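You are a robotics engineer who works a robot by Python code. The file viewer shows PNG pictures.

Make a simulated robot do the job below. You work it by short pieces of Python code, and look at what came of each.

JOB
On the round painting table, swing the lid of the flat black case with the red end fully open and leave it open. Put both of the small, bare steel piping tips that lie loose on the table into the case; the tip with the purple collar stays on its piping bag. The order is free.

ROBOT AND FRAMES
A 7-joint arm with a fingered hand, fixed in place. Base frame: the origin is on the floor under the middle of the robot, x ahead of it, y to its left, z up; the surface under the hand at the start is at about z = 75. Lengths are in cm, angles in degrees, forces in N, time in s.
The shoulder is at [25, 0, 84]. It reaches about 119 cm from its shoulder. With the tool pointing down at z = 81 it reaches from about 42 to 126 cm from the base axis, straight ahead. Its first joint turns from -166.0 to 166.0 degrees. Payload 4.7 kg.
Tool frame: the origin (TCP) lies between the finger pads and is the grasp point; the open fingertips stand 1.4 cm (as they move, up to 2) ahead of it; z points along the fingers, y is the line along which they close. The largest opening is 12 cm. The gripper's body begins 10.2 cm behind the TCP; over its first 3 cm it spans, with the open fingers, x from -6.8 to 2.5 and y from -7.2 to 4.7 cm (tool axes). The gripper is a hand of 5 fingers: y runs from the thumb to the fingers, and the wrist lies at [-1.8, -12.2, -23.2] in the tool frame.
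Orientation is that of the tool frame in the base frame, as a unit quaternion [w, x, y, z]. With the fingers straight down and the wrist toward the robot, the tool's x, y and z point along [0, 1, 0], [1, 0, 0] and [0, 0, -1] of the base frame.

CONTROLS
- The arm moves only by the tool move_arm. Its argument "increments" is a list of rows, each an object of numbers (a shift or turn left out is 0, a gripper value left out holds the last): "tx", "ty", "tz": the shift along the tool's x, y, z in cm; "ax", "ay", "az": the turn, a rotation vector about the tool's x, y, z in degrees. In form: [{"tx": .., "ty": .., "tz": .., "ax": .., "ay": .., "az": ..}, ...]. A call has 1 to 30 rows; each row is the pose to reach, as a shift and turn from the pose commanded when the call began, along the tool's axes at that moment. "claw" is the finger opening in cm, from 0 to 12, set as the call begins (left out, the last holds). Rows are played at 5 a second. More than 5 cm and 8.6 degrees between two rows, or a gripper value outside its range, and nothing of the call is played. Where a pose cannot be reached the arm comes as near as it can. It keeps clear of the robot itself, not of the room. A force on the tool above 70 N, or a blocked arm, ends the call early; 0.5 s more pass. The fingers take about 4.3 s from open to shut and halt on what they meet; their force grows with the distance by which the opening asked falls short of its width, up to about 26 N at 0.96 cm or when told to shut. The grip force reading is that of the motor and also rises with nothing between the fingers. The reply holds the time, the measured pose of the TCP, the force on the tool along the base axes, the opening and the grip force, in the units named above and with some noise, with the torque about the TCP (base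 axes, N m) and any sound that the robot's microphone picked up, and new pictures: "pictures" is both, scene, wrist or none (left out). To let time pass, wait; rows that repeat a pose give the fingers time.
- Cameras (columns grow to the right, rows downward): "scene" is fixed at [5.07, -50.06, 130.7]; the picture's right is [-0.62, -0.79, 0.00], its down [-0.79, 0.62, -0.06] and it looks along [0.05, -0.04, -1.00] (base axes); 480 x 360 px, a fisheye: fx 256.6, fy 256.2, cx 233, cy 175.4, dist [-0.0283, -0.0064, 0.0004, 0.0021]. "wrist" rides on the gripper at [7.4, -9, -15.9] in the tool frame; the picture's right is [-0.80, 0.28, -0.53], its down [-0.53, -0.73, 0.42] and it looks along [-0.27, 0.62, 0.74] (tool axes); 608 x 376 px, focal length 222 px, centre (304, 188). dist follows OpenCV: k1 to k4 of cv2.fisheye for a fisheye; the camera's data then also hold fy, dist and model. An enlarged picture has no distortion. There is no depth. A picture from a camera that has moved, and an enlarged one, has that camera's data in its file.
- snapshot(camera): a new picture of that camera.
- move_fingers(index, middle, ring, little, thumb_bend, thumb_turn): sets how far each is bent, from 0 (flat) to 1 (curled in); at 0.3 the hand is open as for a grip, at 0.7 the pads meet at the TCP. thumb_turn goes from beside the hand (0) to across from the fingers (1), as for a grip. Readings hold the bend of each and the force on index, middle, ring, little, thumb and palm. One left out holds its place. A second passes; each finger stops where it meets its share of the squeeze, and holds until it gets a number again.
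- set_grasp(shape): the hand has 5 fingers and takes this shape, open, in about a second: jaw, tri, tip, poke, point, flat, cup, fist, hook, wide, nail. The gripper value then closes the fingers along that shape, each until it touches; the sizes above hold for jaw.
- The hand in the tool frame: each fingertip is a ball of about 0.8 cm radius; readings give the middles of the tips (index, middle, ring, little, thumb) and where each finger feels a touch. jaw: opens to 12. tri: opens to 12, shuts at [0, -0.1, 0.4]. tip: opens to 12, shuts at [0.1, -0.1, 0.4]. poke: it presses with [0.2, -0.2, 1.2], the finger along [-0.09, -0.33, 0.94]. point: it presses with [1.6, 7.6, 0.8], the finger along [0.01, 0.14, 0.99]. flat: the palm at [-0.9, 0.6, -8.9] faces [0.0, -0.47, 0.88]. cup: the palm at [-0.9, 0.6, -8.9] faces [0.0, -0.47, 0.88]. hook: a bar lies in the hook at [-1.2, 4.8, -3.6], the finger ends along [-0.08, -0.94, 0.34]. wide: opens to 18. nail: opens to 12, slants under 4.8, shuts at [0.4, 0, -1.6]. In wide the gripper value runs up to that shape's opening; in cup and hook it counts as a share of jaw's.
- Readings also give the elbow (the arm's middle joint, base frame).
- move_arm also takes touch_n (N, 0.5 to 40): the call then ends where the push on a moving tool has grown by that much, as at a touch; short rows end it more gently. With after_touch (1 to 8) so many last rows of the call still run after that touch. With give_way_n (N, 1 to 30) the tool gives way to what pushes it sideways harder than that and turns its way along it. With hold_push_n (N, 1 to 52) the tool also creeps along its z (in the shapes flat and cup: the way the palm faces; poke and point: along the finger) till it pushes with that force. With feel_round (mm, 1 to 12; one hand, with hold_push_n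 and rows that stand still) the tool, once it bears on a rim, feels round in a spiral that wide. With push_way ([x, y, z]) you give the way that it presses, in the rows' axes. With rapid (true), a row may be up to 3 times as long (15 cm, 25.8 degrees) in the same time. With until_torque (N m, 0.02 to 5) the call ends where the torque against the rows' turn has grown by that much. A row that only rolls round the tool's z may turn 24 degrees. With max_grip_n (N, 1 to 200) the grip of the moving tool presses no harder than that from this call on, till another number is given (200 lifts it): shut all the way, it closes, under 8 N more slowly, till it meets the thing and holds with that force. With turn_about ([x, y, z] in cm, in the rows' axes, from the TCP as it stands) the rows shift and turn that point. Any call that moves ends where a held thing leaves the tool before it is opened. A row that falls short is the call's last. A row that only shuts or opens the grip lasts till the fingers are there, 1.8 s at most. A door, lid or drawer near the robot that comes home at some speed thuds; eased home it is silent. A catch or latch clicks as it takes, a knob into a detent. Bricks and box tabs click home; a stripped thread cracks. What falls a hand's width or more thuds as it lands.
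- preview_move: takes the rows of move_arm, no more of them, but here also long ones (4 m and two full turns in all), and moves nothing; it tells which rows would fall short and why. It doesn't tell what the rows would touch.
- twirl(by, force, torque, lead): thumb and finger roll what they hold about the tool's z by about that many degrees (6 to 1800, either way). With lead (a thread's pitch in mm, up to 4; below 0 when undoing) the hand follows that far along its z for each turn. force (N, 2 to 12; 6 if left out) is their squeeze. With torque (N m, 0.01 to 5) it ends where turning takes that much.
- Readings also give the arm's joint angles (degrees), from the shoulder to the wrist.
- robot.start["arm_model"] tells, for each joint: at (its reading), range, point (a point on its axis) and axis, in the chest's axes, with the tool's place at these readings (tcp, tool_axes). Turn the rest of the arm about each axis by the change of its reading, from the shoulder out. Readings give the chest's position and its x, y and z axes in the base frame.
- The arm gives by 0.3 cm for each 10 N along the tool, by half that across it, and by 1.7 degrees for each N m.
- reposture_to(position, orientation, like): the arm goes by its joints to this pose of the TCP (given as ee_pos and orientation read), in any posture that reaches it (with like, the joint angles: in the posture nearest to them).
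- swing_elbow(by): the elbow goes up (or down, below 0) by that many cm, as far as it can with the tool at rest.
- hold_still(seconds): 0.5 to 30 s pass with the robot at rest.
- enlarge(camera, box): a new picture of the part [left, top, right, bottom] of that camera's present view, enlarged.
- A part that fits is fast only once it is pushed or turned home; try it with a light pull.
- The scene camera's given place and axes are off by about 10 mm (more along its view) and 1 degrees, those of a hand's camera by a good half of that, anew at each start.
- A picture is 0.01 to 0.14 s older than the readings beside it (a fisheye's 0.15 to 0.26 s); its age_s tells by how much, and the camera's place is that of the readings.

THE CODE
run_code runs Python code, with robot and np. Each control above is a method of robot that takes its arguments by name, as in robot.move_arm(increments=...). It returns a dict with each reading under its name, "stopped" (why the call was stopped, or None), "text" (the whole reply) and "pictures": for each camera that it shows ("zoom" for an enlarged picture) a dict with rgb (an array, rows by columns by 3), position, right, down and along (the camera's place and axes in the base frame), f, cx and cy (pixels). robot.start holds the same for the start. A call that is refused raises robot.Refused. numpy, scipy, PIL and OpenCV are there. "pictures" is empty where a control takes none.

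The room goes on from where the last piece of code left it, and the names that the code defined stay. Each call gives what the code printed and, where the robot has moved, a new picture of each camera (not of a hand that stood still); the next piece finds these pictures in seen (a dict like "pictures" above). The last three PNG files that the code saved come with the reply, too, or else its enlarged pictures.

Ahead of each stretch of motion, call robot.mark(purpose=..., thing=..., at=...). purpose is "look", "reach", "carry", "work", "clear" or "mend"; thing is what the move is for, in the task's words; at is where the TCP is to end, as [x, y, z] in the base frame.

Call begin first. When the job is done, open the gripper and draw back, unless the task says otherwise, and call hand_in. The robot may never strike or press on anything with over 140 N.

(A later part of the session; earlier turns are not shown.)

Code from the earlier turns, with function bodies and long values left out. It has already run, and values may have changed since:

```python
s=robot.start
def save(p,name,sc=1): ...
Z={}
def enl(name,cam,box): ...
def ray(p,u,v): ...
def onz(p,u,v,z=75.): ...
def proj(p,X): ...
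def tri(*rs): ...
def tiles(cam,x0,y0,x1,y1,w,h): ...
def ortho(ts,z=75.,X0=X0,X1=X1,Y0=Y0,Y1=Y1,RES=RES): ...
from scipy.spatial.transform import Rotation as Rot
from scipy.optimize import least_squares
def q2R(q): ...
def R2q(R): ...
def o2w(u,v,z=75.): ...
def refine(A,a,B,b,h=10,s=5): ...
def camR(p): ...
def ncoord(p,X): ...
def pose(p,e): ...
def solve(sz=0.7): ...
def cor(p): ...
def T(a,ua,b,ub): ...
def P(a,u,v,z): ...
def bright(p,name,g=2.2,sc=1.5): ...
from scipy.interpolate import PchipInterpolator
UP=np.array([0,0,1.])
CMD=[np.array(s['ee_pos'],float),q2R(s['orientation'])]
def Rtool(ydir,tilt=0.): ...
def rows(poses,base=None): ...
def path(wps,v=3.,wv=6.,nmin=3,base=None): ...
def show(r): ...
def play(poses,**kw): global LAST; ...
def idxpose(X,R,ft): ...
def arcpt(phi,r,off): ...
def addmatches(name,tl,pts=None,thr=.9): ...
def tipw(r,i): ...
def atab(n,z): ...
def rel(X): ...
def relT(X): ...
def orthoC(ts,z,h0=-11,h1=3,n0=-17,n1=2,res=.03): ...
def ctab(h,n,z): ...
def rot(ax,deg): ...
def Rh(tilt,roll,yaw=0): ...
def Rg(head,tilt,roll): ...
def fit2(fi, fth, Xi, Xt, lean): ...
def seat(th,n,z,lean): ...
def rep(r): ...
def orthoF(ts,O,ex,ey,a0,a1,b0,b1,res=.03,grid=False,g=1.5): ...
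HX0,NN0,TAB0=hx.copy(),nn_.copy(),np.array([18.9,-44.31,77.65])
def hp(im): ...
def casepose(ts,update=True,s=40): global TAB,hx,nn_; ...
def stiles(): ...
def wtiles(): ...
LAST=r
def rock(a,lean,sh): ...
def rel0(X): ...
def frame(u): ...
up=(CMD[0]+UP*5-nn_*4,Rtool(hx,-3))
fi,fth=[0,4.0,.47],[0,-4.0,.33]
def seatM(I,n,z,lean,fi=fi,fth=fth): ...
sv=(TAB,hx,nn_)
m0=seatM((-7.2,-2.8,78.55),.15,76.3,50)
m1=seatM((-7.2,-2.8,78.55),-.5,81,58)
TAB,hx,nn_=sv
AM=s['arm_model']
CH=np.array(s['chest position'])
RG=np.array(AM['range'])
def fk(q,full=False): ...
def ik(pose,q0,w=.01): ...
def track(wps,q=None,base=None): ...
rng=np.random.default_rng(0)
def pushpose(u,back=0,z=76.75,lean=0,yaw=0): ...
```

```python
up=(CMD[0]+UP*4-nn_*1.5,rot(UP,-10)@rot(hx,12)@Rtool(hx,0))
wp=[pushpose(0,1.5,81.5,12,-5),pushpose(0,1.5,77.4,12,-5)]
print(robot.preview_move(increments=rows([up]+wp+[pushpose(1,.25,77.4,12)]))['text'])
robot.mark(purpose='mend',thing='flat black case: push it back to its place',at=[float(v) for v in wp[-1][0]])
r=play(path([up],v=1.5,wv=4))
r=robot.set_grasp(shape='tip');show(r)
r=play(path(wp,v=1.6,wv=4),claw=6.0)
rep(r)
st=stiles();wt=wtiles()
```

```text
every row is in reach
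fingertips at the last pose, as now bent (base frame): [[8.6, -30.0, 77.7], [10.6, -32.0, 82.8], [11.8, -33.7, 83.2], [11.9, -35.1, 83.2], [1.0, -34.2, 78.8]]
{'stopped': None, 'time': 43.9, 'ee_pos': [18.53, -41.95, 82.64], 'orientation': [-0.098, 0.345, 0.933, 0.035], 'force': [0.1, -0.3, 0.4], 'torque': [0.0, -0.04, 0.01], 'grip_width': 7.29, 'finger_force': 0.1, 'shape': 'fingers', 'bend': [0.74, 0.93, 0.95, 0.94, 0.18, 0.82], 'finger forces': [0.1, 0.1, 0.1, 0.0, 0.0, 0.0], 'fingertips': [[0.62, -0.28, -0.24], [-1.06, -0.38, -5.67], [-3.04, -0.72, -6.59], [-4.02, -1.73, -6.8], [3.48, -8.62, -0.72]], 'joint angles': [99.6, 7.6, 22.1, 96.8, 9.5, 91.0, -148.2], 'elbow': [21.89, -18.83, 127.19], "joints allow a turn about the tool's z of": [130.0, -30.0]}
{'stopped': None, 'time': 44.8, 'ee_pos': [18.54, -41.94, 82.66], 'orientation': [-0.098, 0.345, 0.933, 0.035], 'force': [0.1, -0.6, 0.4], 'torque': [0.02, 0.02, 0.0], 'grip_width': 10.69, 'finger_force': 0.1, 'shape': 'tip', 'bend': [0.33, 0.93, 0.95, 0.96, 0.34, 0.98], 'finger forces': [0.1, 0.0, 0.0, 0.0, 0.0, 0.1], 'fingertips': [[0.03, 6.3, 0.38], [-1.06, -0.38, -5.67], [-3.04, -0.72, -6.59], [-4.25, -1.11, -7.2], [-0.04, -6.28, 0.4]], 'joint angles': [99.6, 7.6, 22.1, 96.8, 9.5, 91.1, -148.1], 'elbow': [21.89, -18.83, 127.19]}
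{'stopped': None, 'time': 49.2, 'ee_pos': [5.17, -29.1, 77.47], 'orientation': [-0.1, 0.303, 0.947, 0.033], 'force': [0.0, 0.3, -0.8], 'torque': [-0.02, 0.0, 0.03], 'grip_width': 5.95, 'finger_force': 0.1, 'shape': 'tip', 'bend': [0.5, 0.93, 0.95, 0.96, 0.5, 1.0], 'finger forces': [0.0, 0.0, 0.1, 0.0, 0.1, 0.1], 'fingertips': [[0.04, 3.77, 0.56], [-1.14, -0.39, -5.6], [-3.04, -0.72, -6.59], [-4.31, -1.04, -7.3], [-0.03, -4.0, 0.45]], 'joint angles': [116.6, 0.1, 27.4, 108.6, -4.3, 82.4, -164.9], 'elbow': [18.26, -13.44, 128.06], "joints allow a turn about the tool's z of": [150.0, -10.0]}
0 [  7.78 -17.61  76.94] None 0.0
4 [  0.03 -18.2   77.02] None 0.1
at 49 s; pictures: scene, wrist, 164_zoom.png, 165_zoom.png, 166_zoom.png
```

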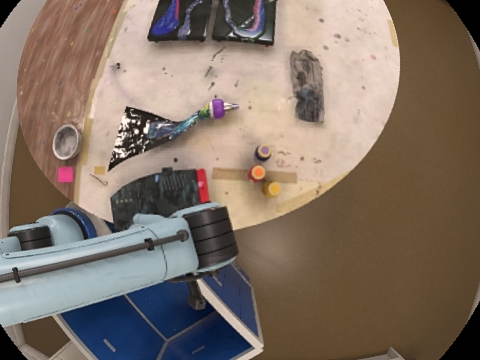

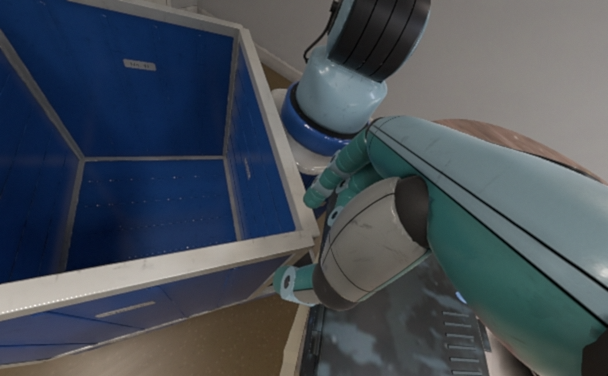

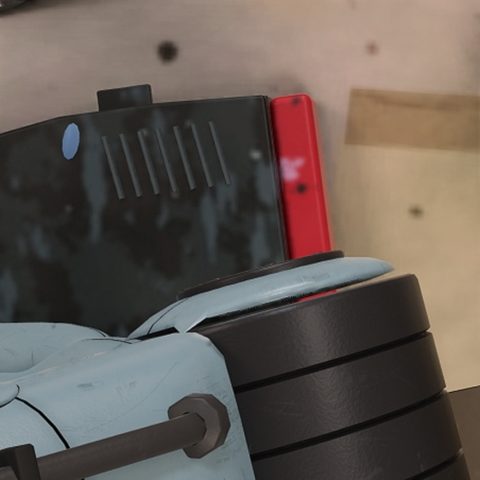

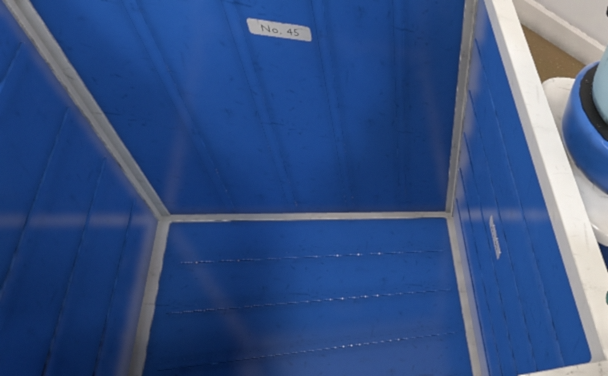

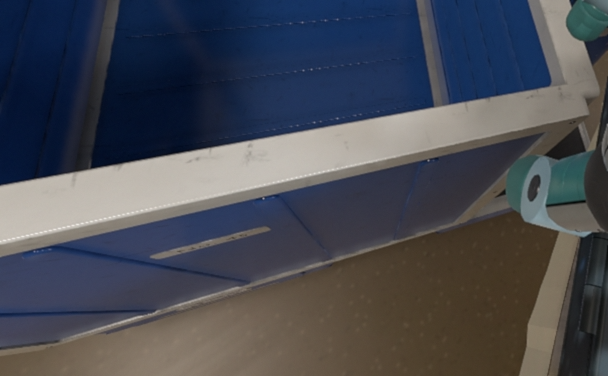

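```python
wp=[pushpose(0,.7,77.4,12,-5),pushpose(.5,.3,77.4,12,-1),pushpose(1,.25,77.4,12)]
wp=[(p+hx*.3,R) for p,R in wp]
robot.mark(purpose='mend',thing='flat black case: push it back to its place',at=[float(v) for v in wp[-1][0]])
r=play(path(wp,v=.5,wv=2),touch_n=7)
TAB,hx,nn_=frame(1);rep(r)
st=stiles();casepose(st);casepose(st)
```

```text
{'stopped': None, 'time': 52.3, 'ee_pos': [9.41, -29.96, 77.39], 'orientation': [-0.101, 0.37, 0.923, 0.04], 'force': [-0.1, 0.4, 1.4], 'torque': [-0.01, -0.01, 0.05], 'grip_width': 5.98, 'finger_force': 0.1, 'shape': 'tip', 'bend': [0.49, 0.93, 0.95, 0.96, 0.5, 1.0], 'finger forces': [0.8, 0.0, 0.0, 0.0, 0.0, 0.1], 'fingertips': [[0.04, 3.77, 0.56], [-1.14, -0.39, -5.6], [-3.04, -0.72, -6.59], [-4.31, -1.04, -7.3], [-0.03, -4.0, 0.45]], 'touch': [[-0.72, 4.64, -0.9], None, None, None, None], 'joint angles': [113.9, -0.7, 27.6, 109.5, 2.5, 82.2, -157.2], 'elbow': [19.16, -13.41, 128.18], "joints allow a turn about the tool's z of": [140.0, -20.0]}
0 [  8.03 -16.74  76.85] [  8.91 -15.68  78.11] 0.8
4 [  0.26 -16.64  76.95] None 0.0
n 36 40 scale 0.999 d [ 0.98 -0.1 ] -4.1 | total turn 5.1 centre shift [-0.21 -0.57]
n 38 39 scale 1.000 d [0.01 0.01] -0.1 | total turn 5.2 centre shift [-0.22 -0.56]
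at 52 s; pictures: scene, wrist, 169_zoom.png, 170_zoom.png
```

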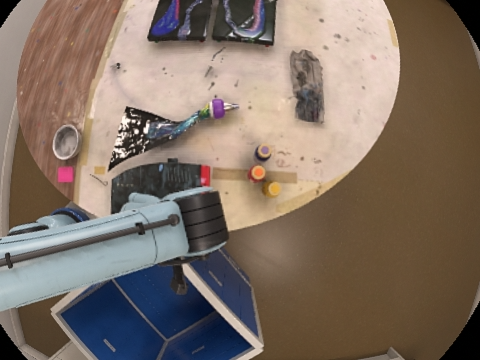

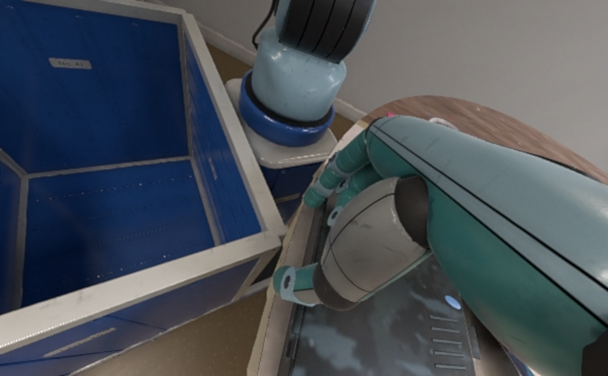

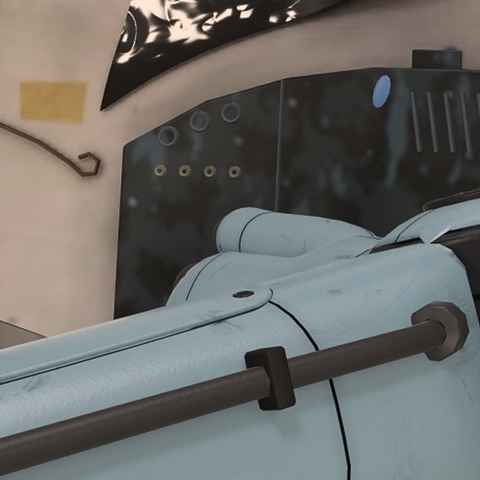

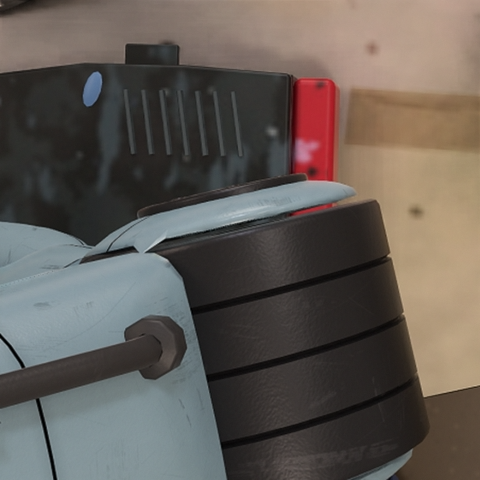

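```python
TAB=TAB+nn_*.1
fi,fth=[0,3.9,.52],[0,-4.05,.4]
def seatM(I,n,z,lean):
    L=np.linalg.norm(np.subtract(fi,fth));h=I[0]+np.sqrt(L**2-(n-I[1])**2-(z-I[2])**2)
    return fit2(fth,fi,ctab(h,n,z),ctab(*I),lean)
m0=seatM((-7.2,-2.7,78.9),.2,76.45,44)
preM=(m0[0]+nn_*2+UP*3.8,m0[1])
w1=(CMD[0]-nn_*.8+UP*1.2,CMD[1]);w2=(CMD[0]+UP*5.5,rot(UP,-8)@CMD[1])
mid=(ctab(1,-7,86),Rtool(rot(UP,-15)@nn_,22))
w3=(ctab(-2.5,-1,84.5),rot(UP,40)@seatM((-7.2,-2.7,78.5),.2,78.5,34)[1])
psA=path([w1,w2,mid],v=2,wv=7);psB=path([w3,preM],v=2,wv=7,base=mid);print(len(psA),len(psB))
track([w1,w2,mid,w3,preM])
for p,R in (psA+psB)[::4]+[preM]: print([relT(p+R@np.array(q)) for q in (fi,fth,(7.4,-9,-15.9))])
print(robot.preview_move(increments=rows(psA))['text'])
```

```text
22 21
[ 115.   -1.   27.  110.    2.   84. -158.] 0.0
[ 117.   -3.   24.  108.    6.   89. -153.] 0.0
[110. -15.  22. 115.  16.  51. -65.] 0.0
[ 80. -29.  49. 106. -63.  51.  60.] 0.0
[ 74.  -4.  52.  84. -59.  92.  93.] 0.0
[array([  8.41, -16.39,  77.13]), array([  0.48, -16.95,  77.24]), array([ -4.18, -21.15,  94.72])]
[array([  8.37, -15.84,  82.13]), array([  0.56, -17.34,  82.24]), array([ -3.55, -22.08,  99.73])]
[array([  7.38, -12.58,  83.39]), array([  0.9 , -17.05,  84.47]), array([  0.65, -21.6 , 102.47])]
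[array([ 5.32, -9.2 , 83.94]), array([  1.44, -15.82,  86.  ]), array([  4.87, -18.44, 104.07])]
[array([ 2.44, -5.91, 84.1 ]), array([  1.91, -13.33,  86.9 ]), array([  7.87, -12.68, 104.48])]
[array([ 0.24, -3.81, 84.06]), array([  2.01, -10.92,  87.14]), array([  8.75,  -7.69, 104.15])]
[array([-0.89, -2.92, 84.04]), array([ 1.94, -9.72, 87.03]), array([  9.73,  -5.39, 103.33])]
[array([-3.84, -0.99, 84.02]), array([ 1.72, -6.28, 86.1 ]), array([11.72,  1.72, 99.55])]
[array([-6.03, -0.05, 84.09]), array([ 1.34, -3.02, 84.44]), array([11.35,  9.08, 94.35])]
[array([-7.14, -0.17, 83.63]), array([ 0.75, -0.09, 82.61]), array([ 6.73, 16.08, 89.5 ])]
[array([-7.25, -0.61, 82.84]), array([-0.07,  1.95, 80.59]), array([ 0.84, 19.85, 85.45])]
[array([-7.2, -0.7, 82.7]), array([-0.21,  2.2 , 80.25]), array([-0.15, 20.19, 84.86])]
every row is in reach
fingertips at the last pose, as now bent (base frame): [[16.3, -41.3, 84.1], [14.5, -40.7, 91.3], [12.9, -41.8, 92.4], [11.9, -42.6, 93.1], [12.1, -35.5, 87.1]]
at 52 s; pictures: scene, wrist
```

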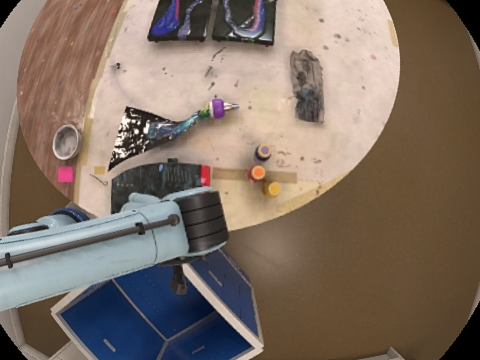

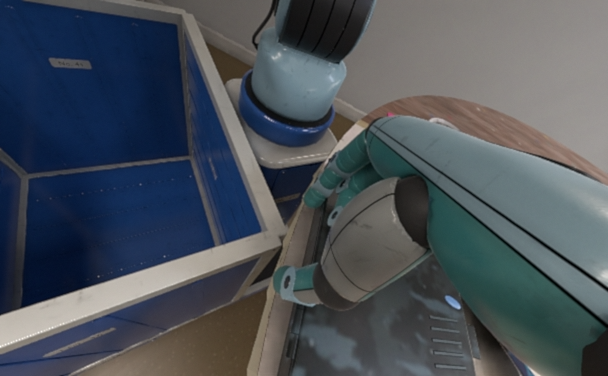

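```python
robot.mark(purpose='reach',thing='tab and red end of the flat black case',at=[float(v) for v in preM[0]])
r=play(psA)
t=robot.preview_move(increments=rows(psB+[m0]))['text'];print(t)
if t.startswith('every'):
    r=play(psB);rep(r)
    st=stiles();casepose(st,False)
    enl('w7','wrist',[170,170,370,376]);bright(Z['w7'],'b.png',1.5,2)
    enl('s7','scene',[130,70,250,190]);bright(Z['s7'],'c.png',1.3,2)
```

```text
{'stopped': None, 'time': 57.2, 'ee_pos': [14.42, -38.54, 86.04], 'orientation': [-0.185, 0.934, 0.3, -0.059], 'force': [0.4, -0.2, -0.2], 'torque': [0.03, 0.01, -0.04], 'grip_width': 5.99, 'finger_force': 0.1, 'shape': 'tip', 'bend': [0.49, 0.93, 0.95, 0.96, 0.5, 1.0], 'finger forces': [0.1, 0.0, 0.0, 0.0, 0.1, 0.1], 'fingertips': [[0.04, 3.77, 0.56], [-1.14, -0.39, -5.6], [-3.04, -0.72, -6.59], [-4.31, -1.04, -7.3], [-0.03, -4.0, 0.45]], 'joint angles': [109.7, -15.5, 22.8, 114.2, 15.4, 51.1, -64.1], 'elbow': [24.64, -0.76, 131.02], "joints allow a turn about the tool's z of": [200.0, -130.0]}
every row is in reach
fingertips at the last pose, as now bent (base frame): [[12.5, -47.6, 78.8], [19.1, -48.0, 82.4], [19.7, -46.9, 84.2], [20.1, -46.2, 85.4], [19.1, -44.1, 76.4]]
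{'stopped': None, 'time': 61.8, 'ee_pos': [17.56, -47.33, 81.76], 'orientation': [-0.063, 0.754, -0.52, -0.398], 'force': [0.7, 0.8, -0.3], 'torque': [-0.02, 0.02, -0.01], 'grip_width': 5.99, 'finger_force': 0.1, 'shape': 'tip', 'bend': [0.49, 0.93, 0.95, 0.96, 0.5, 1.0], 'finger forces': [0.1, 0.0, 0.0, 0.0, 0.0, 0.1], 'fingertips': [[0.04, 3.77, 0.56], [-1.14, -0.39, -5.6], [-3.04, -0.72, -6.59], [-4.31, -1.04, -7.3], [-0.03, -4.0, 0.45]], 'joint angles': [74.1, 0.1, 46.4, 88.1, -58.9, 91.5, 94.3], 'elbow': [30.71, -19.81, 122.28], "joints allow a turn about the tool's z of": [50.0, -220.0]}
0 [-7.03 -0.69 82.56] None 0.1
4 [-0.17  2.11 80.2 ] None 0.0
n 103 104 scale 1.000 d [-0.02 -0.12] 0.1 | total turn 5.1 centre shift [-0.22 -0.57]
w7 1.83 times; it has an f, cx and cy of its own (376, 608, 3)
s7 3.53 times; it has an f, cx and cy of its own (480, 480, 3)
at 62 s; pictures: scene, wrist, b.png, c.png
```

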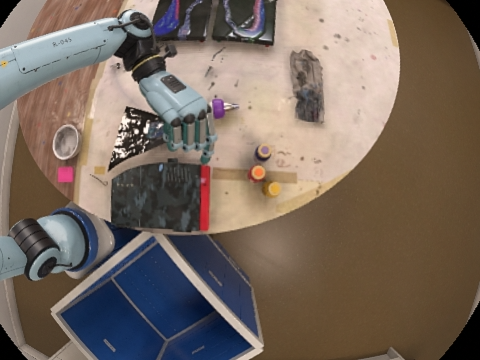

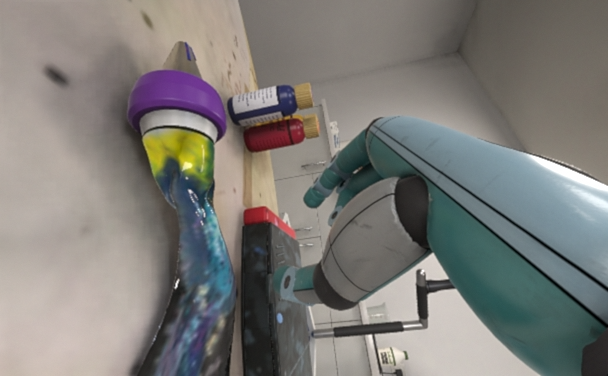

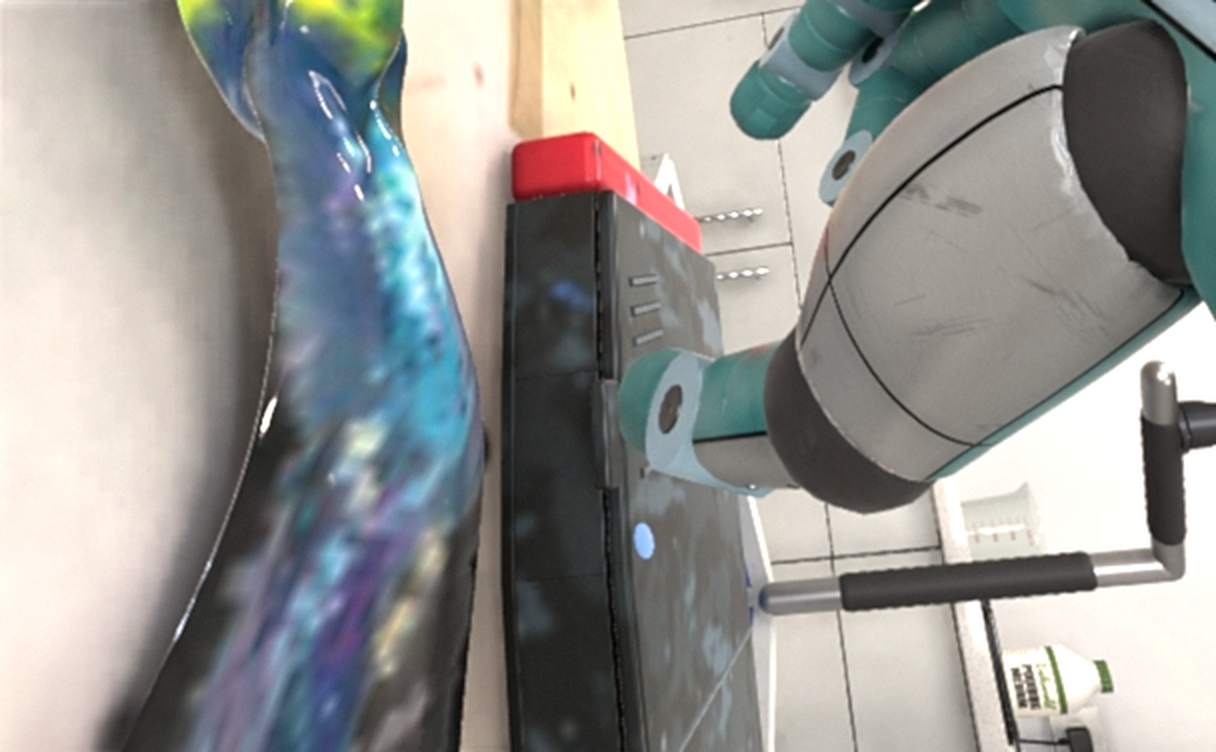

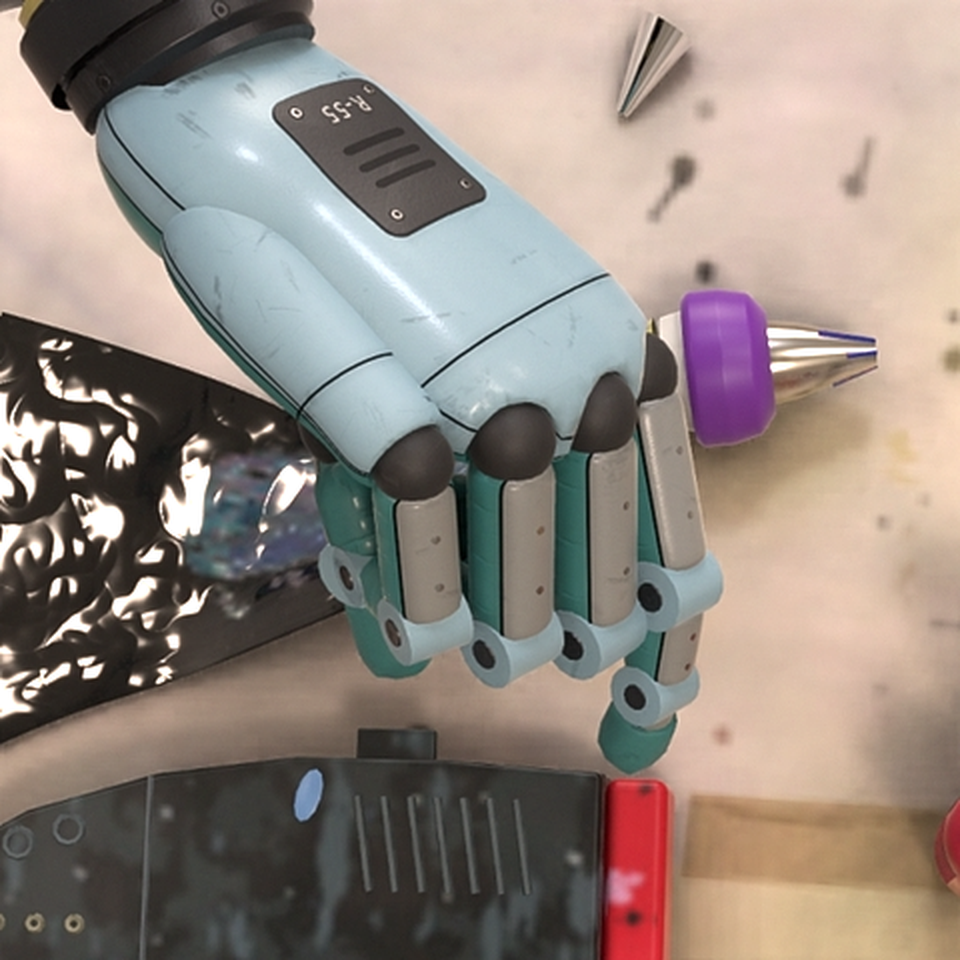

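```python
Rm=q2R(LAST['orientation']);pm=np.array(LAST['ee_pos'])
for uv in [(403,150),(440,270),(470,370),(482,440),(474,560),(462,700)]:
    o,d=ray(cor(Z['w7']),uv[0]/2,uv[1]/2);print([o+d*(x-o[0])/d[0] for x in (23.3,24.3)])
print([proj(cor(Z['w7']),tipw(LAST,i))*2 for i in (0,4)],[proj(cor(Z['s7']),tipw(LAST,i))*2 for i in (0,4)])
for nm,a,b in [('tabL',(359,730),(612,487)),('tabR',(436,730),(607,380)),('oval',(308,795),(644,541)),('redspot',(632,918),(648,212)),('idx',(634,738),(768,103))]:
    X,e=T('s7',np.array(a)/2,'w7',np.array(b)/2);print(nm,relT(X),e)
o,d=ray(cor(Z['w7']),671/2,408/2);o2,d2=ray(cor(Z['s7']),348/2,577/2)
X,e=tri((o-Rm[:,0]*1.25,d),(o2+Rm[:,0]*1.25,d2));print('IP',Rm.T@(X-pm),e)
o,d=ray(cor(Z['w7']),858/2,412/2)
for x in (0,.4,.8):
    oo=Rm.T@(o-pm);dd=Rm.T@d;k=(x-oo[0])/dd[0];q=oo+dd*k;print('MCP',q,'r',k*95/2/Z['w7']['f'],m0[0]+m0[1]@q)
```

```text
[array([ 23.3 , -52.23,  77.9 ]), array([ 24.3 , -52.57,  78.51])]
[array([ 23.3 , -50.07,  77.82]), array([ 24.3 , -50.59,  78.43])]
[array([ 23.3 , -48.09,  77.73]), array([ 24.3 , -48.79,  78.35])]
[array([ 23.3 , -46.63,  77.5 ]), array([ 24.3 , -47.46,  78.14])]
[array([ 23.3 , -43.96,  76.52]), array([ 24.3 , -45.03,  77.25])]
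[array([ 23.3 , -40.41,  75.16]), array([ 24.3 , -41.79,  76.  ])]
[array([756.89, 102.02]), array([667.27, 383.38])] [array([608.97, 732.23]), array([384.71, 642.54])]
tabL [ 1.45 -0.16 78.04] [0.36 0.36]
tabR [-0.86 -0.16 78.05] [0.37 0.37]
oval [ 2.87 -2.12 78.13] [0.33 0.33]
redspot [-6.49 -5.82 77.82] [0.73 0.73]
idx [-7.42 -0.98 82.79] [0.35 0.35]
IP [ 0.   -4.75 -2.05] [0.604720950147389, 0.6047209501473919]
MCP [ 0.   -5.4  -6.25] r 1.4381530495234565 [ 23.82 -46.82  80.54]
MCP [ 0.4  -5.63 -6.79] r 1.3544870376713296 [ 24.36 -47.29  80.57]
MCP [ 0.8  -5.86 -7.34] r 1.2708210258192034 [ 24.9  -47.75  80.6 ]
at 62 s; pictures: none, as the robot has not moved
```

```python
TAB=TAB+hx*.38
CMD[:]=[np.array(LAST['ee_pos']),q2R(LAST['orientation'])]
fi,fth=LAST['fingertips'][0],LAST['fingertips'][4]
IH,IN=-7.15,-2.65
m0=seatM((IH,IN,78.9),.2,76.35,45)
wp=[(m0[0]+nn_*1.55+UP*1.9,m0[1]),(m0[0]+nn_*1.0+UP*.4,m0[1]),m0]
ps=path(wp,v=.6,wv=3)+[seatM((IH,IN,z),.2,76.35,45) for z in np.arange(78.8,78.05,-.08)]
robot.mark(purpose='reach',thing='tab and red end of the flat black case',at=[float(v) for v in m0[0]])
r=play(ps,touch_n=1.8);rep(r)
def look():
    enl('w7','wrist',[230,170,350,330]);bright(Z['w7'],'b.png',1.5,2)
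    enl('s7','scene',[100,115,235,245]);bright(Z['s7'],'c.png',1.3,2)
look()
```

```text
{'stopped': "stopped in row 20: the force on the tool changed by as much as was asked; the commanded pose now lies on the row's line, as far along as the tool got", 'time': 66.5, 'ee_pos': [16.23, -46.19, 77.78], 'orientation': [-0.087, 0.762, -0.51, -0.388], 'force': [0.4, 0.8, 2.1], 'torque': [-0.03, 0.07, -0.02], 'grip_width': 6.0, 'finger_force': 0.1, 'shape': 'tip', 'bend': [0.49, 0.93, 0.95, 0.96, 0.5, 1.0], 'finger forces': [1.8, 0.0, 0.1, 0.1, 0.1, 0.1], 'fingertips': [[-0.05, 3.89, 0.5], [-1.14, -0.39, -5.6], [-3.04, -0.72, -6.59], [-4.31, -1.04, -7.3], [-0.03, -4.0, 0.45]], 'touch': [[0.24, 4.19, 1.36], None, None, None, None], 'joint angles': [75.8, 0.2, 48.4, 90.0, -58.1, 87.1, 94.8], 'elbow': [30.46, -20.63, 121.54], "joints allow a turn about the tool's z of": [80.0, -240.0], 'stopped in row 20': "the force on the tool changed by as much as was asked; the commanded pose now lies on the row's line, as far along as the tool got"}
0 [-7.5  -2.49 78.5 ] [-7.82 -3.05 77.79] 1.8
4 [-0.44  0.37 76.44] None 0.1
w7 2.35 times; it has an f, cx and cy of its own (376, 608, 3)
s7 3.10 times; it has an f, cx and cy of its own (480, 480, 3)
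at 66 s; pictures: scene, wrist, b.png, c.png
```

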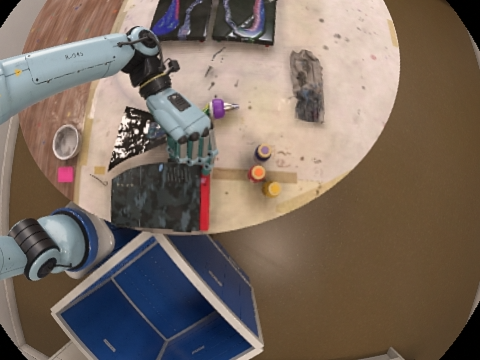

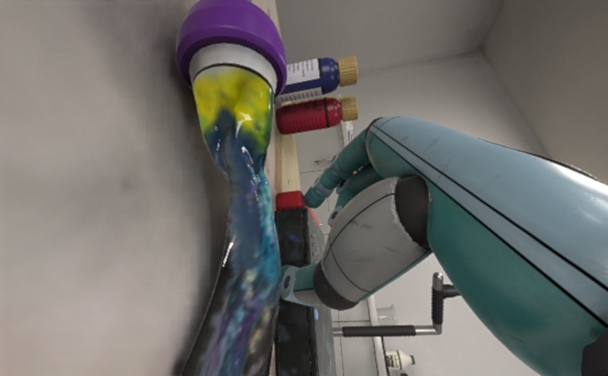

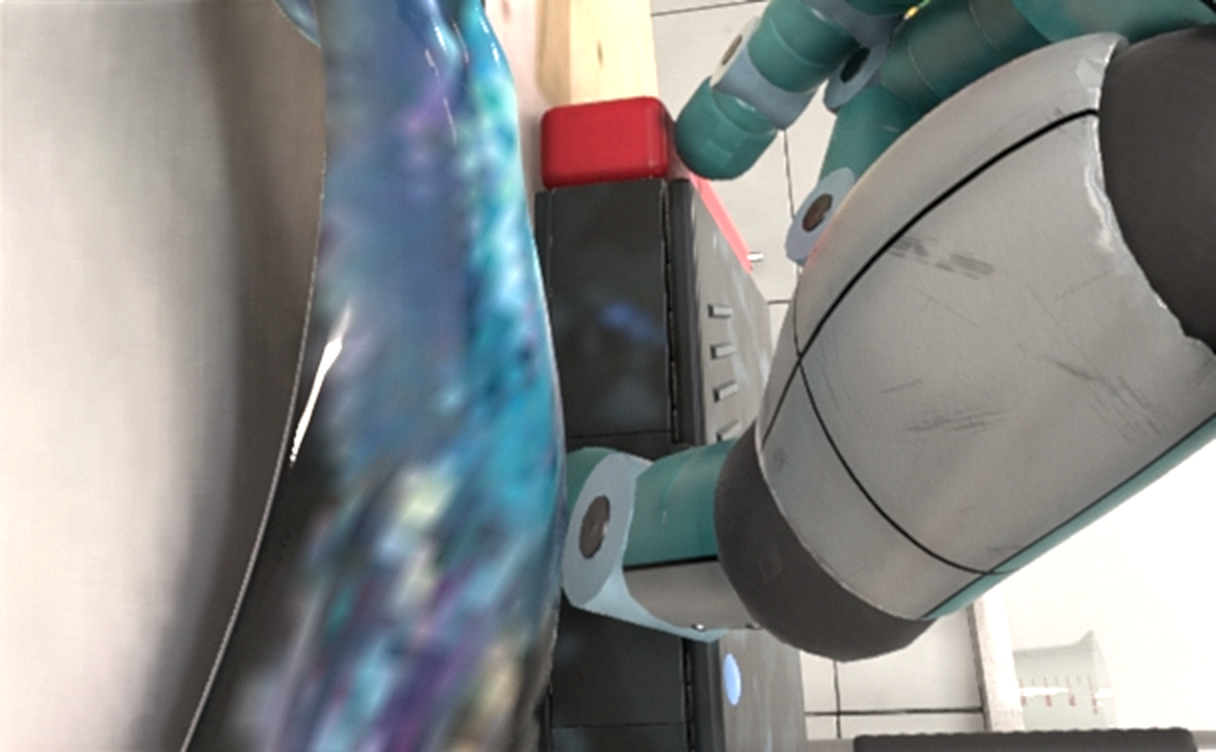

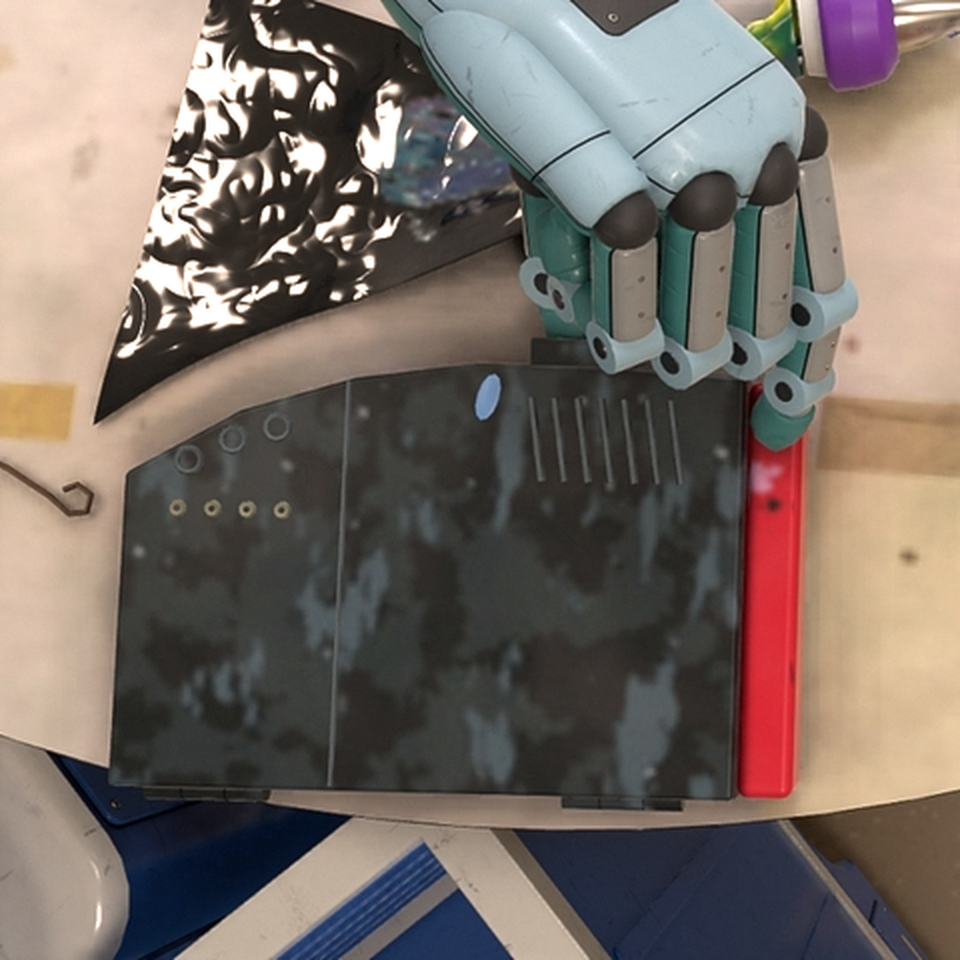

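```python
fi,fth=LAST['fingertips'][0],LAST['fingertips'][4]
Xi,Xt=tipw(LAST,0),tipw(LAST,4)
ls=np.arange(30,60,.1);l0=ls[np.argmin([Rot.from_matrix(fit2(fth,fi,Xt,Xi,l)[1].T@CMD[1]).magnitude() for l in ls])];print(l0)
ps=[];N=12
for k in range(1,N+1):
    u=k/N;a=min(1,k/3)
    ps.append(seatM((-7.5+.05*a,-2.49-.15*a,78.5-.1*a-.05*u),0.37-.2*a,76.44+1.6*max(0,(k-2)/(N-2)),l0+5*u))
robot.mark(purpose='work',thing='lid of the flat black case',at=[float(v) for v in ps[-1][0]])
r=play(ps,touch_n=10);rep(r);look()
```

```text
44.80000000000021
{'stopped': None, 'time': 69.6, 'ee_pos': [16.2, -45.85, 78.76], 'orientation': [-0.193, 0.781, -0.46, -0.375], 'force': [0.1, -1.8, 6.3], 'torque': [-0.09, 0.32, 0.03], 'grip_width': 5.91, 'finger_force': 0.0, 'shape': 'tip', 'bend': [0.49, 0.93, 0.95, 0.96, 0.51, 1.0], 'finger forces': [6.8, 0.0, 0.0, 0.0, 0.3, 0.1], 'fingertips': [[-0.05, 3.89, 0.5], [-1.14, -0.39, -5.6], [-3.04, -0.72, -6.59], [-4.31, -1.04, -7.3], [-0.11, -3.9, 0.38]], 'touch': [[0.28, 4.14, 1.5], None, None, None, [-0.9, -3.97, -0.13]], 'joint angles': [78.8, 1.5, 44.8, 88.7, -52.2, 85.4, 79.1], 'elbow': [28.84, -20.72, 122.03], "joints allow a turn about the tool's z of": [60.0, -200.0]}
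0 [-7.34 -2.69 78.65] [-7.42 -3.31 77.76] 6.8
4 [-0.06  0.06 78.43] [ 0.09 -0.02 79.36] 0.3
w7 2.35 times; it has an f, cx and cy of its own (376, 608, 3)
s7 3.10 times; it has an f, cx and cy of its own (480, 480, 3)
at 70 s; pictures: scene, wrist, b.png, c.png
```

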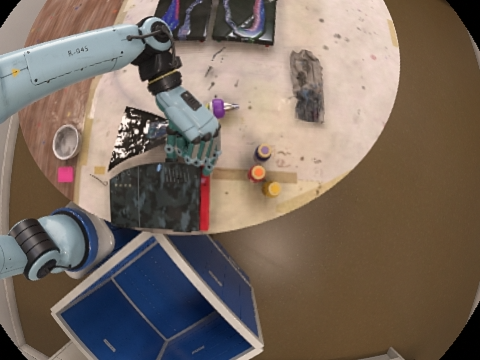

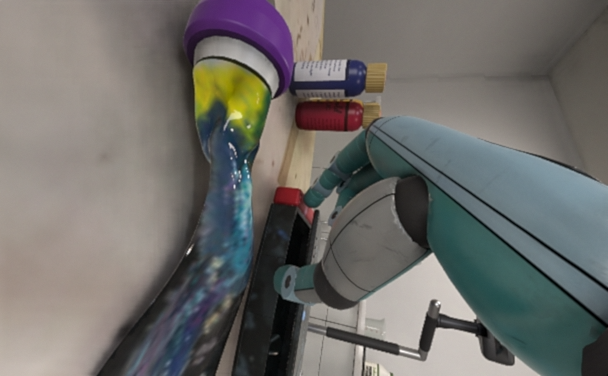

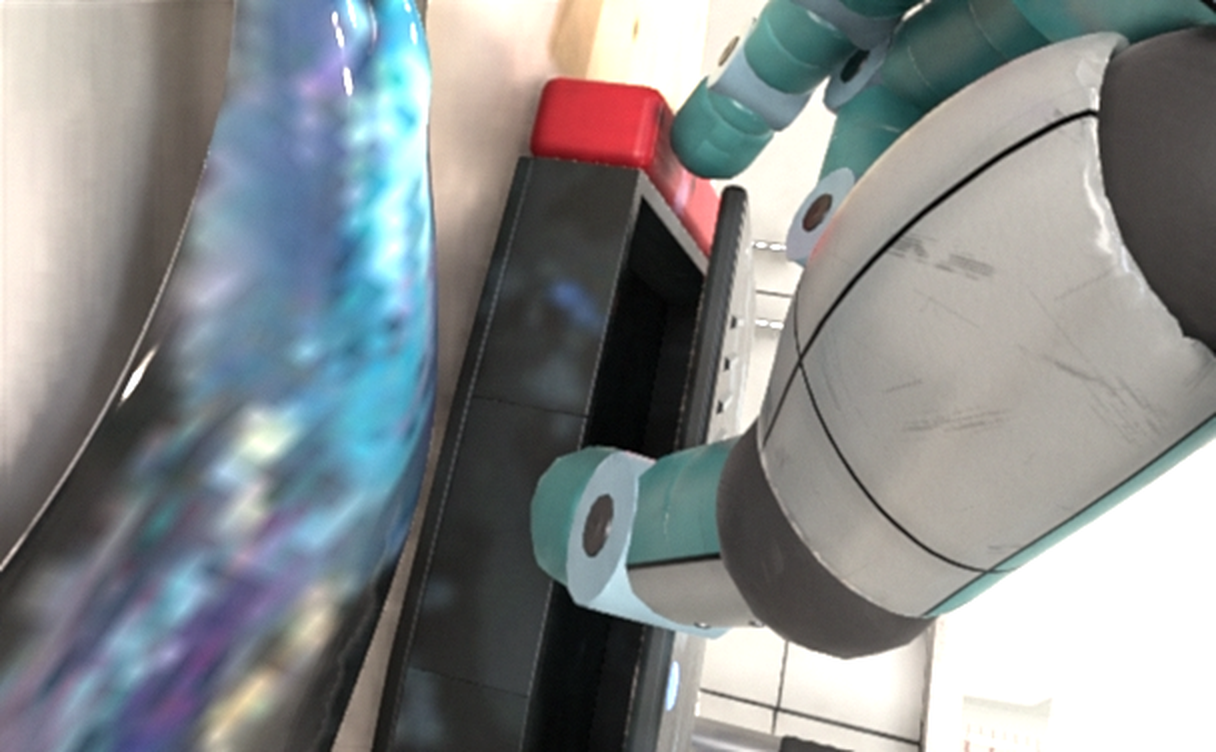

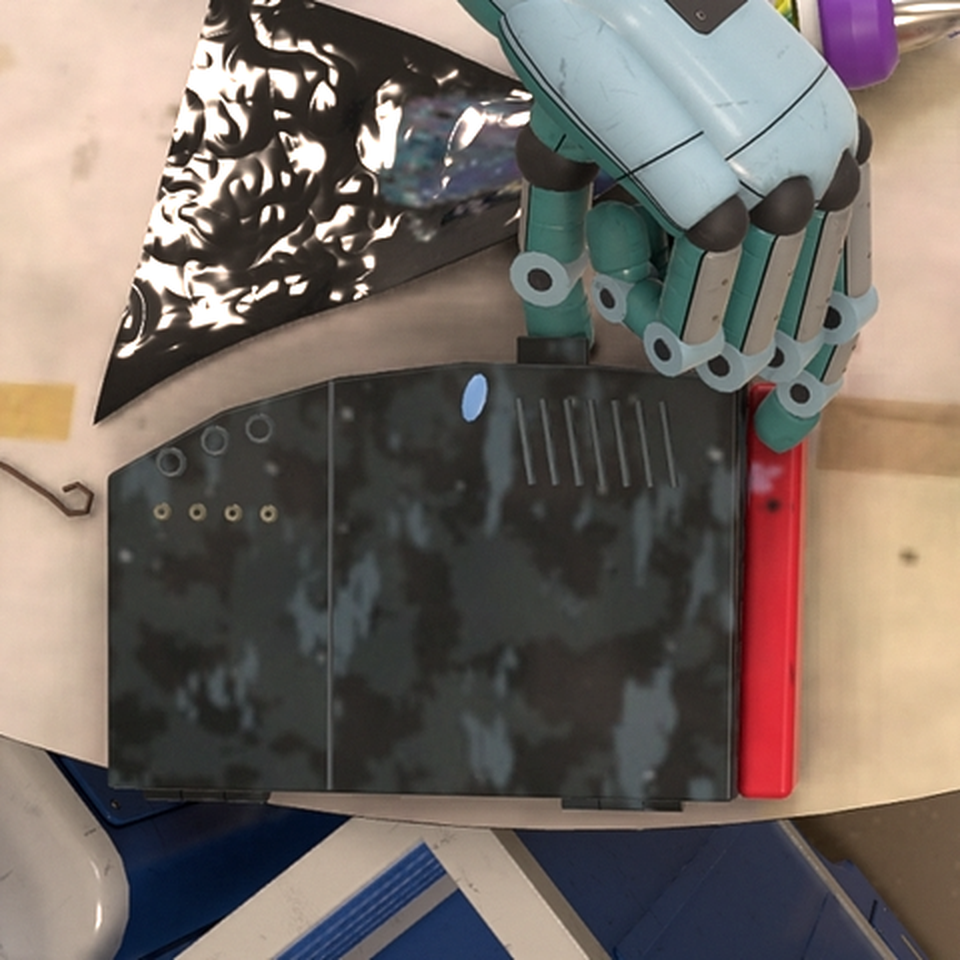

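```python
TAB=TAB-hx*.15
HP=ctab(0,-15.6,77.65)
def lidf(phi):
    f=np.radians(phi);return nn_*np.cos(f)+UP*np.sin(f),-nn_*np.sin(f)+UP*np.cos(f)
def lidpose(phi,r_,h,twist,head,dive,fth,off=-.95):
    er,eo=lidf(phi);X=HP+er*r_+eo*off+hx*h;t=np.radians(twist)
    Y=-hx*np.cos(t)+eo*np.sin(t);Zt=-er;R=np.stack([np.cross(Y,Zt),Y,Zt],1)
    R=R@rot([1,0,0],head)@rot([0,1,0],dive);return (X-R@np.array(fth),R)
def inlid(X,phi):
    er,eo=lidf(phi);d=X-HP;return np.array([d@hx,d@er,d@eo])
fi,fth=LAST['fingertips'][0],LAST['fingertips'][4]
def resk(x):
    p,R=lidpose(*x,fth);return np.r_[p-CMD[0],np.degrees(Rot.from_matrix(R.T@CMD[1]).as_rotvec())]
k0=least_squares(resk,[6,15.6,0,0,20,40]).x;print(k0)
K=np.array([k0,[12,15.1,-.1,-11,18,30],[22,14.1,-.3,-3,10,22],[34,13.7,-.3,22,6,14],[56,13.6,-.2,58,2,7],[80,13.6,0,90,0,0]])
def kpath(K,N,fth_f=None,S=None):
    S=np.arange(len(K)) if S is None else np.array(S);f=PchipInterpolator(S,K)
    tt=np.linspace(0,1,400);vel=np.minimum(1,np.minimum(tt,1-tt)/.12+.1);c=np.cumsum(vel);c=(c-c[0])/(c[-1]-c[0])
    us=np.interp(np.arange(1,N+1)/N,tt,c)*S[-1]
    return [f(u) for u in us]
ks=kpath(K,30,S=[0,1,2,3,4.3,5.6]);ps=[lidpose(*k,fth) for k in ks]
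for k,(p,R) in list(zip(ks,ps))[1::2]:
    print(round(k[0]),'idx',inlid(p+R@np.array(fi),k[0]),round((p+R@np.array(fi))[2],2),'mpip',inlid(p+R@np.array((-1.2,3,-3.5)),k[0]),'mdip',inlid(p+R@np.array((-1.1,.4,-3.8)),k[0]),'IP',inlid(p+R@np.array((0,-4.75,-2.05)),k[0]))
print(robot.preview_move(increments=rows(ps))['text'])
track([lidpose(*k,fth) for k in list(K[1:])+[[110,13.6,0,90,-10,0],[140,13.6,0,90,-20,0],[140,13.6,0,90,20,0]]])
```

```text
[ 5.28 15.72 -0.02  4.49 20.17 33.68]
6 idx [-7.32 12.9  -1.02] 78.01 mpip [-7.4  15.75  2.14] mdip [-5.06 16.93  2.21] IP [ 0.06 17.9   0.29]
8 idx [-7.3  12.77 -1.98] 77.58 mpip [-7.77 15.69  1.09] mdip [-5.45 16.84  1.46] IP [-0.11 17.71  0.25]
12 idx [-7.32 12.64 -2.46] 77.77 mpip [-7.94 15.65  0.48] mdip [-5.62 16.75  1.  ] IP [-0.18 17.45  0.19]
15 idx [-7.53 12.57 -2.31] 78.72 mpip [-7.97 15.71  0.53] mdip [-5.59 16.71  0.98] IP [-0.12 17.09  0.1 ]
20 idx [-7.84 12.62 -1.81] 80.17 mpip [-7.88 15.93  0.88] mdip [-5.41 16.76  1.15] IP [ 0.01 16.67 -0.03]
24 idx [-7.98 12.68 -1.04] 81.86 mpip [-7.63 16.12  1.43] mdip [-5.11 16.84  1.44] IP [ 0.17 16.42 -0.2 ]
29 idx [-7.9  12.71  0.38] 84.11 mpip [-7.06 16.28  2.53] mdip [-4.56 16.93  2.05] IP [ 0.34 16.25 -0.46]
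34 idx [-7.49 12.79  1.91] 86.42 mpip [-6.23 16.47  3.64] mdip [-3.87 17.05  2.65] IP [ 0.43 16.16 -0.74]
41 idx [-6.78 12.93  3.29] 88.56 mpip [-5.22 16.68  4.55] mdip [-3.11 17.2   3.1 ] IP [ 0.47 16.11 -1.  ]
48 idx [-5.76 13.08  4.53] 90.38 mpip [-4.01 16.88  5.3 ] mdip [-2.23 17.33  3.43] IP [ 0.46 16.07 -1.26]
55 idx [-4.53 13.2   5.52] 91.64 mpip [-2.74 17.06  5.79] mdip [-1.38 17.46  3.6 ] IP [ 0.38 16.05 -1.48]
63 idx [-3.21 13.31  6.21] 92.33 mpip [-1.52 17.21  6.05] mdip [-0.59 17.58  3.62] IP [ 0.24 16.05 -1.65]
70 idx [-1.82 13.4   6.65] 92.51 mpip [-0.32 17.35  6.1 ] mdip [ 0.15 17.68  3.55] IP [ 0.09 16.04 -1.75]
77 idx [-0.57 13.46  6.82] 92.3 mpip [ 0.69 17.45  6.02] mdip [ 0.75 17.76  3.42] IP [-0.05 16.03 -1.8 ]
80 idx [-0.06 13.48  6.84] 92.11 mpip [ 1.09 17.48  5.95] mdip [ 0.99 17.78  3.35] IP [-0.11 16.03 -1.8 ]
every row is in reach
fingertips at the last pose, as now bent (base frame): [[3.6, -30.9, 92.1], [8.3, -33.4, 97.4], [9.9, -32.3, 98.3], [11.0, -31.5, 99.0], [9.6, -35.7, 90.8]]
[ 83.   2.  42.  88. -45.  81.  60.] 0.0
[ 81.  -7.  43.  94. -53.  75.  64.] 0.0
[ 79. -14.  46.  98. -61.  82.  88.] 0.0
[ 82. -21.  48.  98. -57.  92. 118.] 0.0
[ 96. -26.  46.  95. -38.  94. 131.] 0.0
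[117. -35.  45. 101. -27.  77. 111.] 0.01
[140. -35.  48. 103.  -8.  63.  83.] 0.01
[161. -26.  53.  99.  29.  74.  46.] 0.0
at 70 s; pictures: scene, wrist
```

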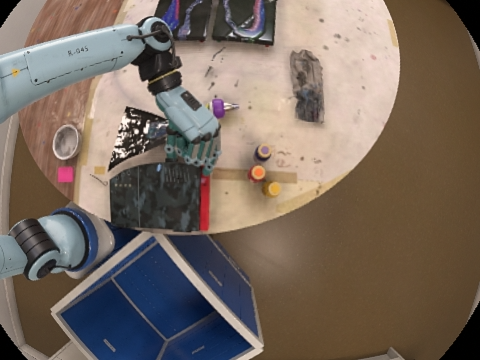

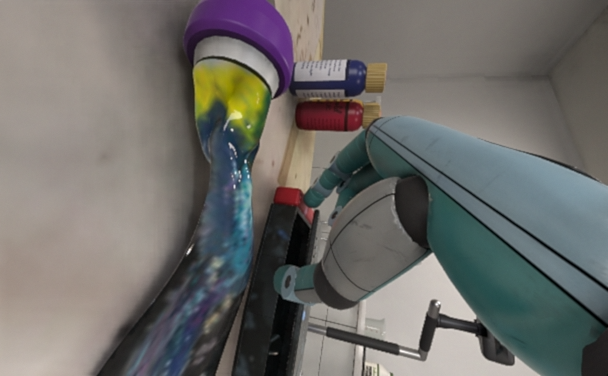

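```python
K=np.array([k0,[12,15.05,-.1,-1,17,28],[22,14.1,-.3,1,10,22],[34,13.7,-.1,18,6,15],[58,13.5,1.6,26,3,7],[84,13.4,2.4,26,0,0]])
ks=kpath(K,30,S=[0,1,2,3,4.3,5.6]);ps=[lidpose(*k,fth) for k in ks]
zi=[(p+R@np.array(fi))[2] for p,R in ps];print(np.round(zi[:8],2))
for k,(p,R) in list(zip(ks,ps))[3::3]: print(round(k[0]),'idx',inlid(p+R@np.array(fi),k[0]))
t=robot.preview_move(increments=rows(ps))['text'];print(t)
if t.startswith('every') and min(zi)>78.3:
    robot.mark(purpose='work',thing='lid of the flat black case',at=[float(v) for v in ps[-1][0]])
    r=play(ps);rep(r)
    enl('s7','scene',[90,140,235,285]);bright(Z['s7'],'c.png',1.5,2)
    enl('w7','wrist',[170,150,400,376]);bright(Z['w7'],'b.png',1.5,2)
```

```text
[78.35 78.36 78.41 78.54 78.75 79.04 79.41 79.86]
8 idx [-7.4  12.81 -1.01]
13 idx [-7.58 12.67 -1.18]
20 idx [-7.9  12.64 -1.02]
26 idx [-7.92 12.7  -0.18]
34 idx [-7.48 12.79  1.37]
45 idx [-6.51 12.87  2.05]
57 idx [-5.46 12.97  2.39]
69 idx [-4.98 13.1   2.4 ]
81 idx [-4.68 13.24  2.41]
every row is in reach
fingertips at the last pose, as now bent (base frame): [[3.4, -36.5, 91.0], [7.2, -34.2, 97.0], [6.9, -32.4, 98.2], [6.6, -31.2, 99.0], [10.4, -33.2, 90.9]]
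{'stopped': None, 'time': 76.0, 'ee_pos': [6.94, -34.78, 91.23], 'orientation': [-0.013, 0.84, -0.54, -0.051], 'force': [-0.3, -0.3, 0.3], 'torque': [-0.02, -0.01, 0.01], 'grip_width': 6.06, 'finger_force': 0.1, 'shape': 'tip', 'bend': [0.49, 0.93, 0.95, 0.96, 0.5, 1.0], 'finger forces': [0.1, 0.0, 0.1, 0.1, 0.1, 0.1], 'fingertips': [[-0.04, 3.78, 0.57], [-1.14, -0.39, -5.6], [-3.04, -0.72, -6.59], [-4.31, -1.04, -7.3], [-0.03, -3.99, 0.4]], 'joint angles': [101.4, -39.0, 39.5, 112.7, -43.2, 54.1, 74.3], 'elbow': [27.04, 10.62, 127.22], "joints allow a turn about the tool's z of": [120.0, -30.0]}
0 [ -4.41 -16.88  90.79] None 0.1
4 [  2.57 -13.47  90.7 ] None 0.1
s7 2.69 times; it has an f, cx and cy of its own (480, 480, 3)
w7 1.66 times; it has an f, cx and cy of its own (376, 608, 3)
at 76 s; pictures: scene, wrist, c.png, b.png
```

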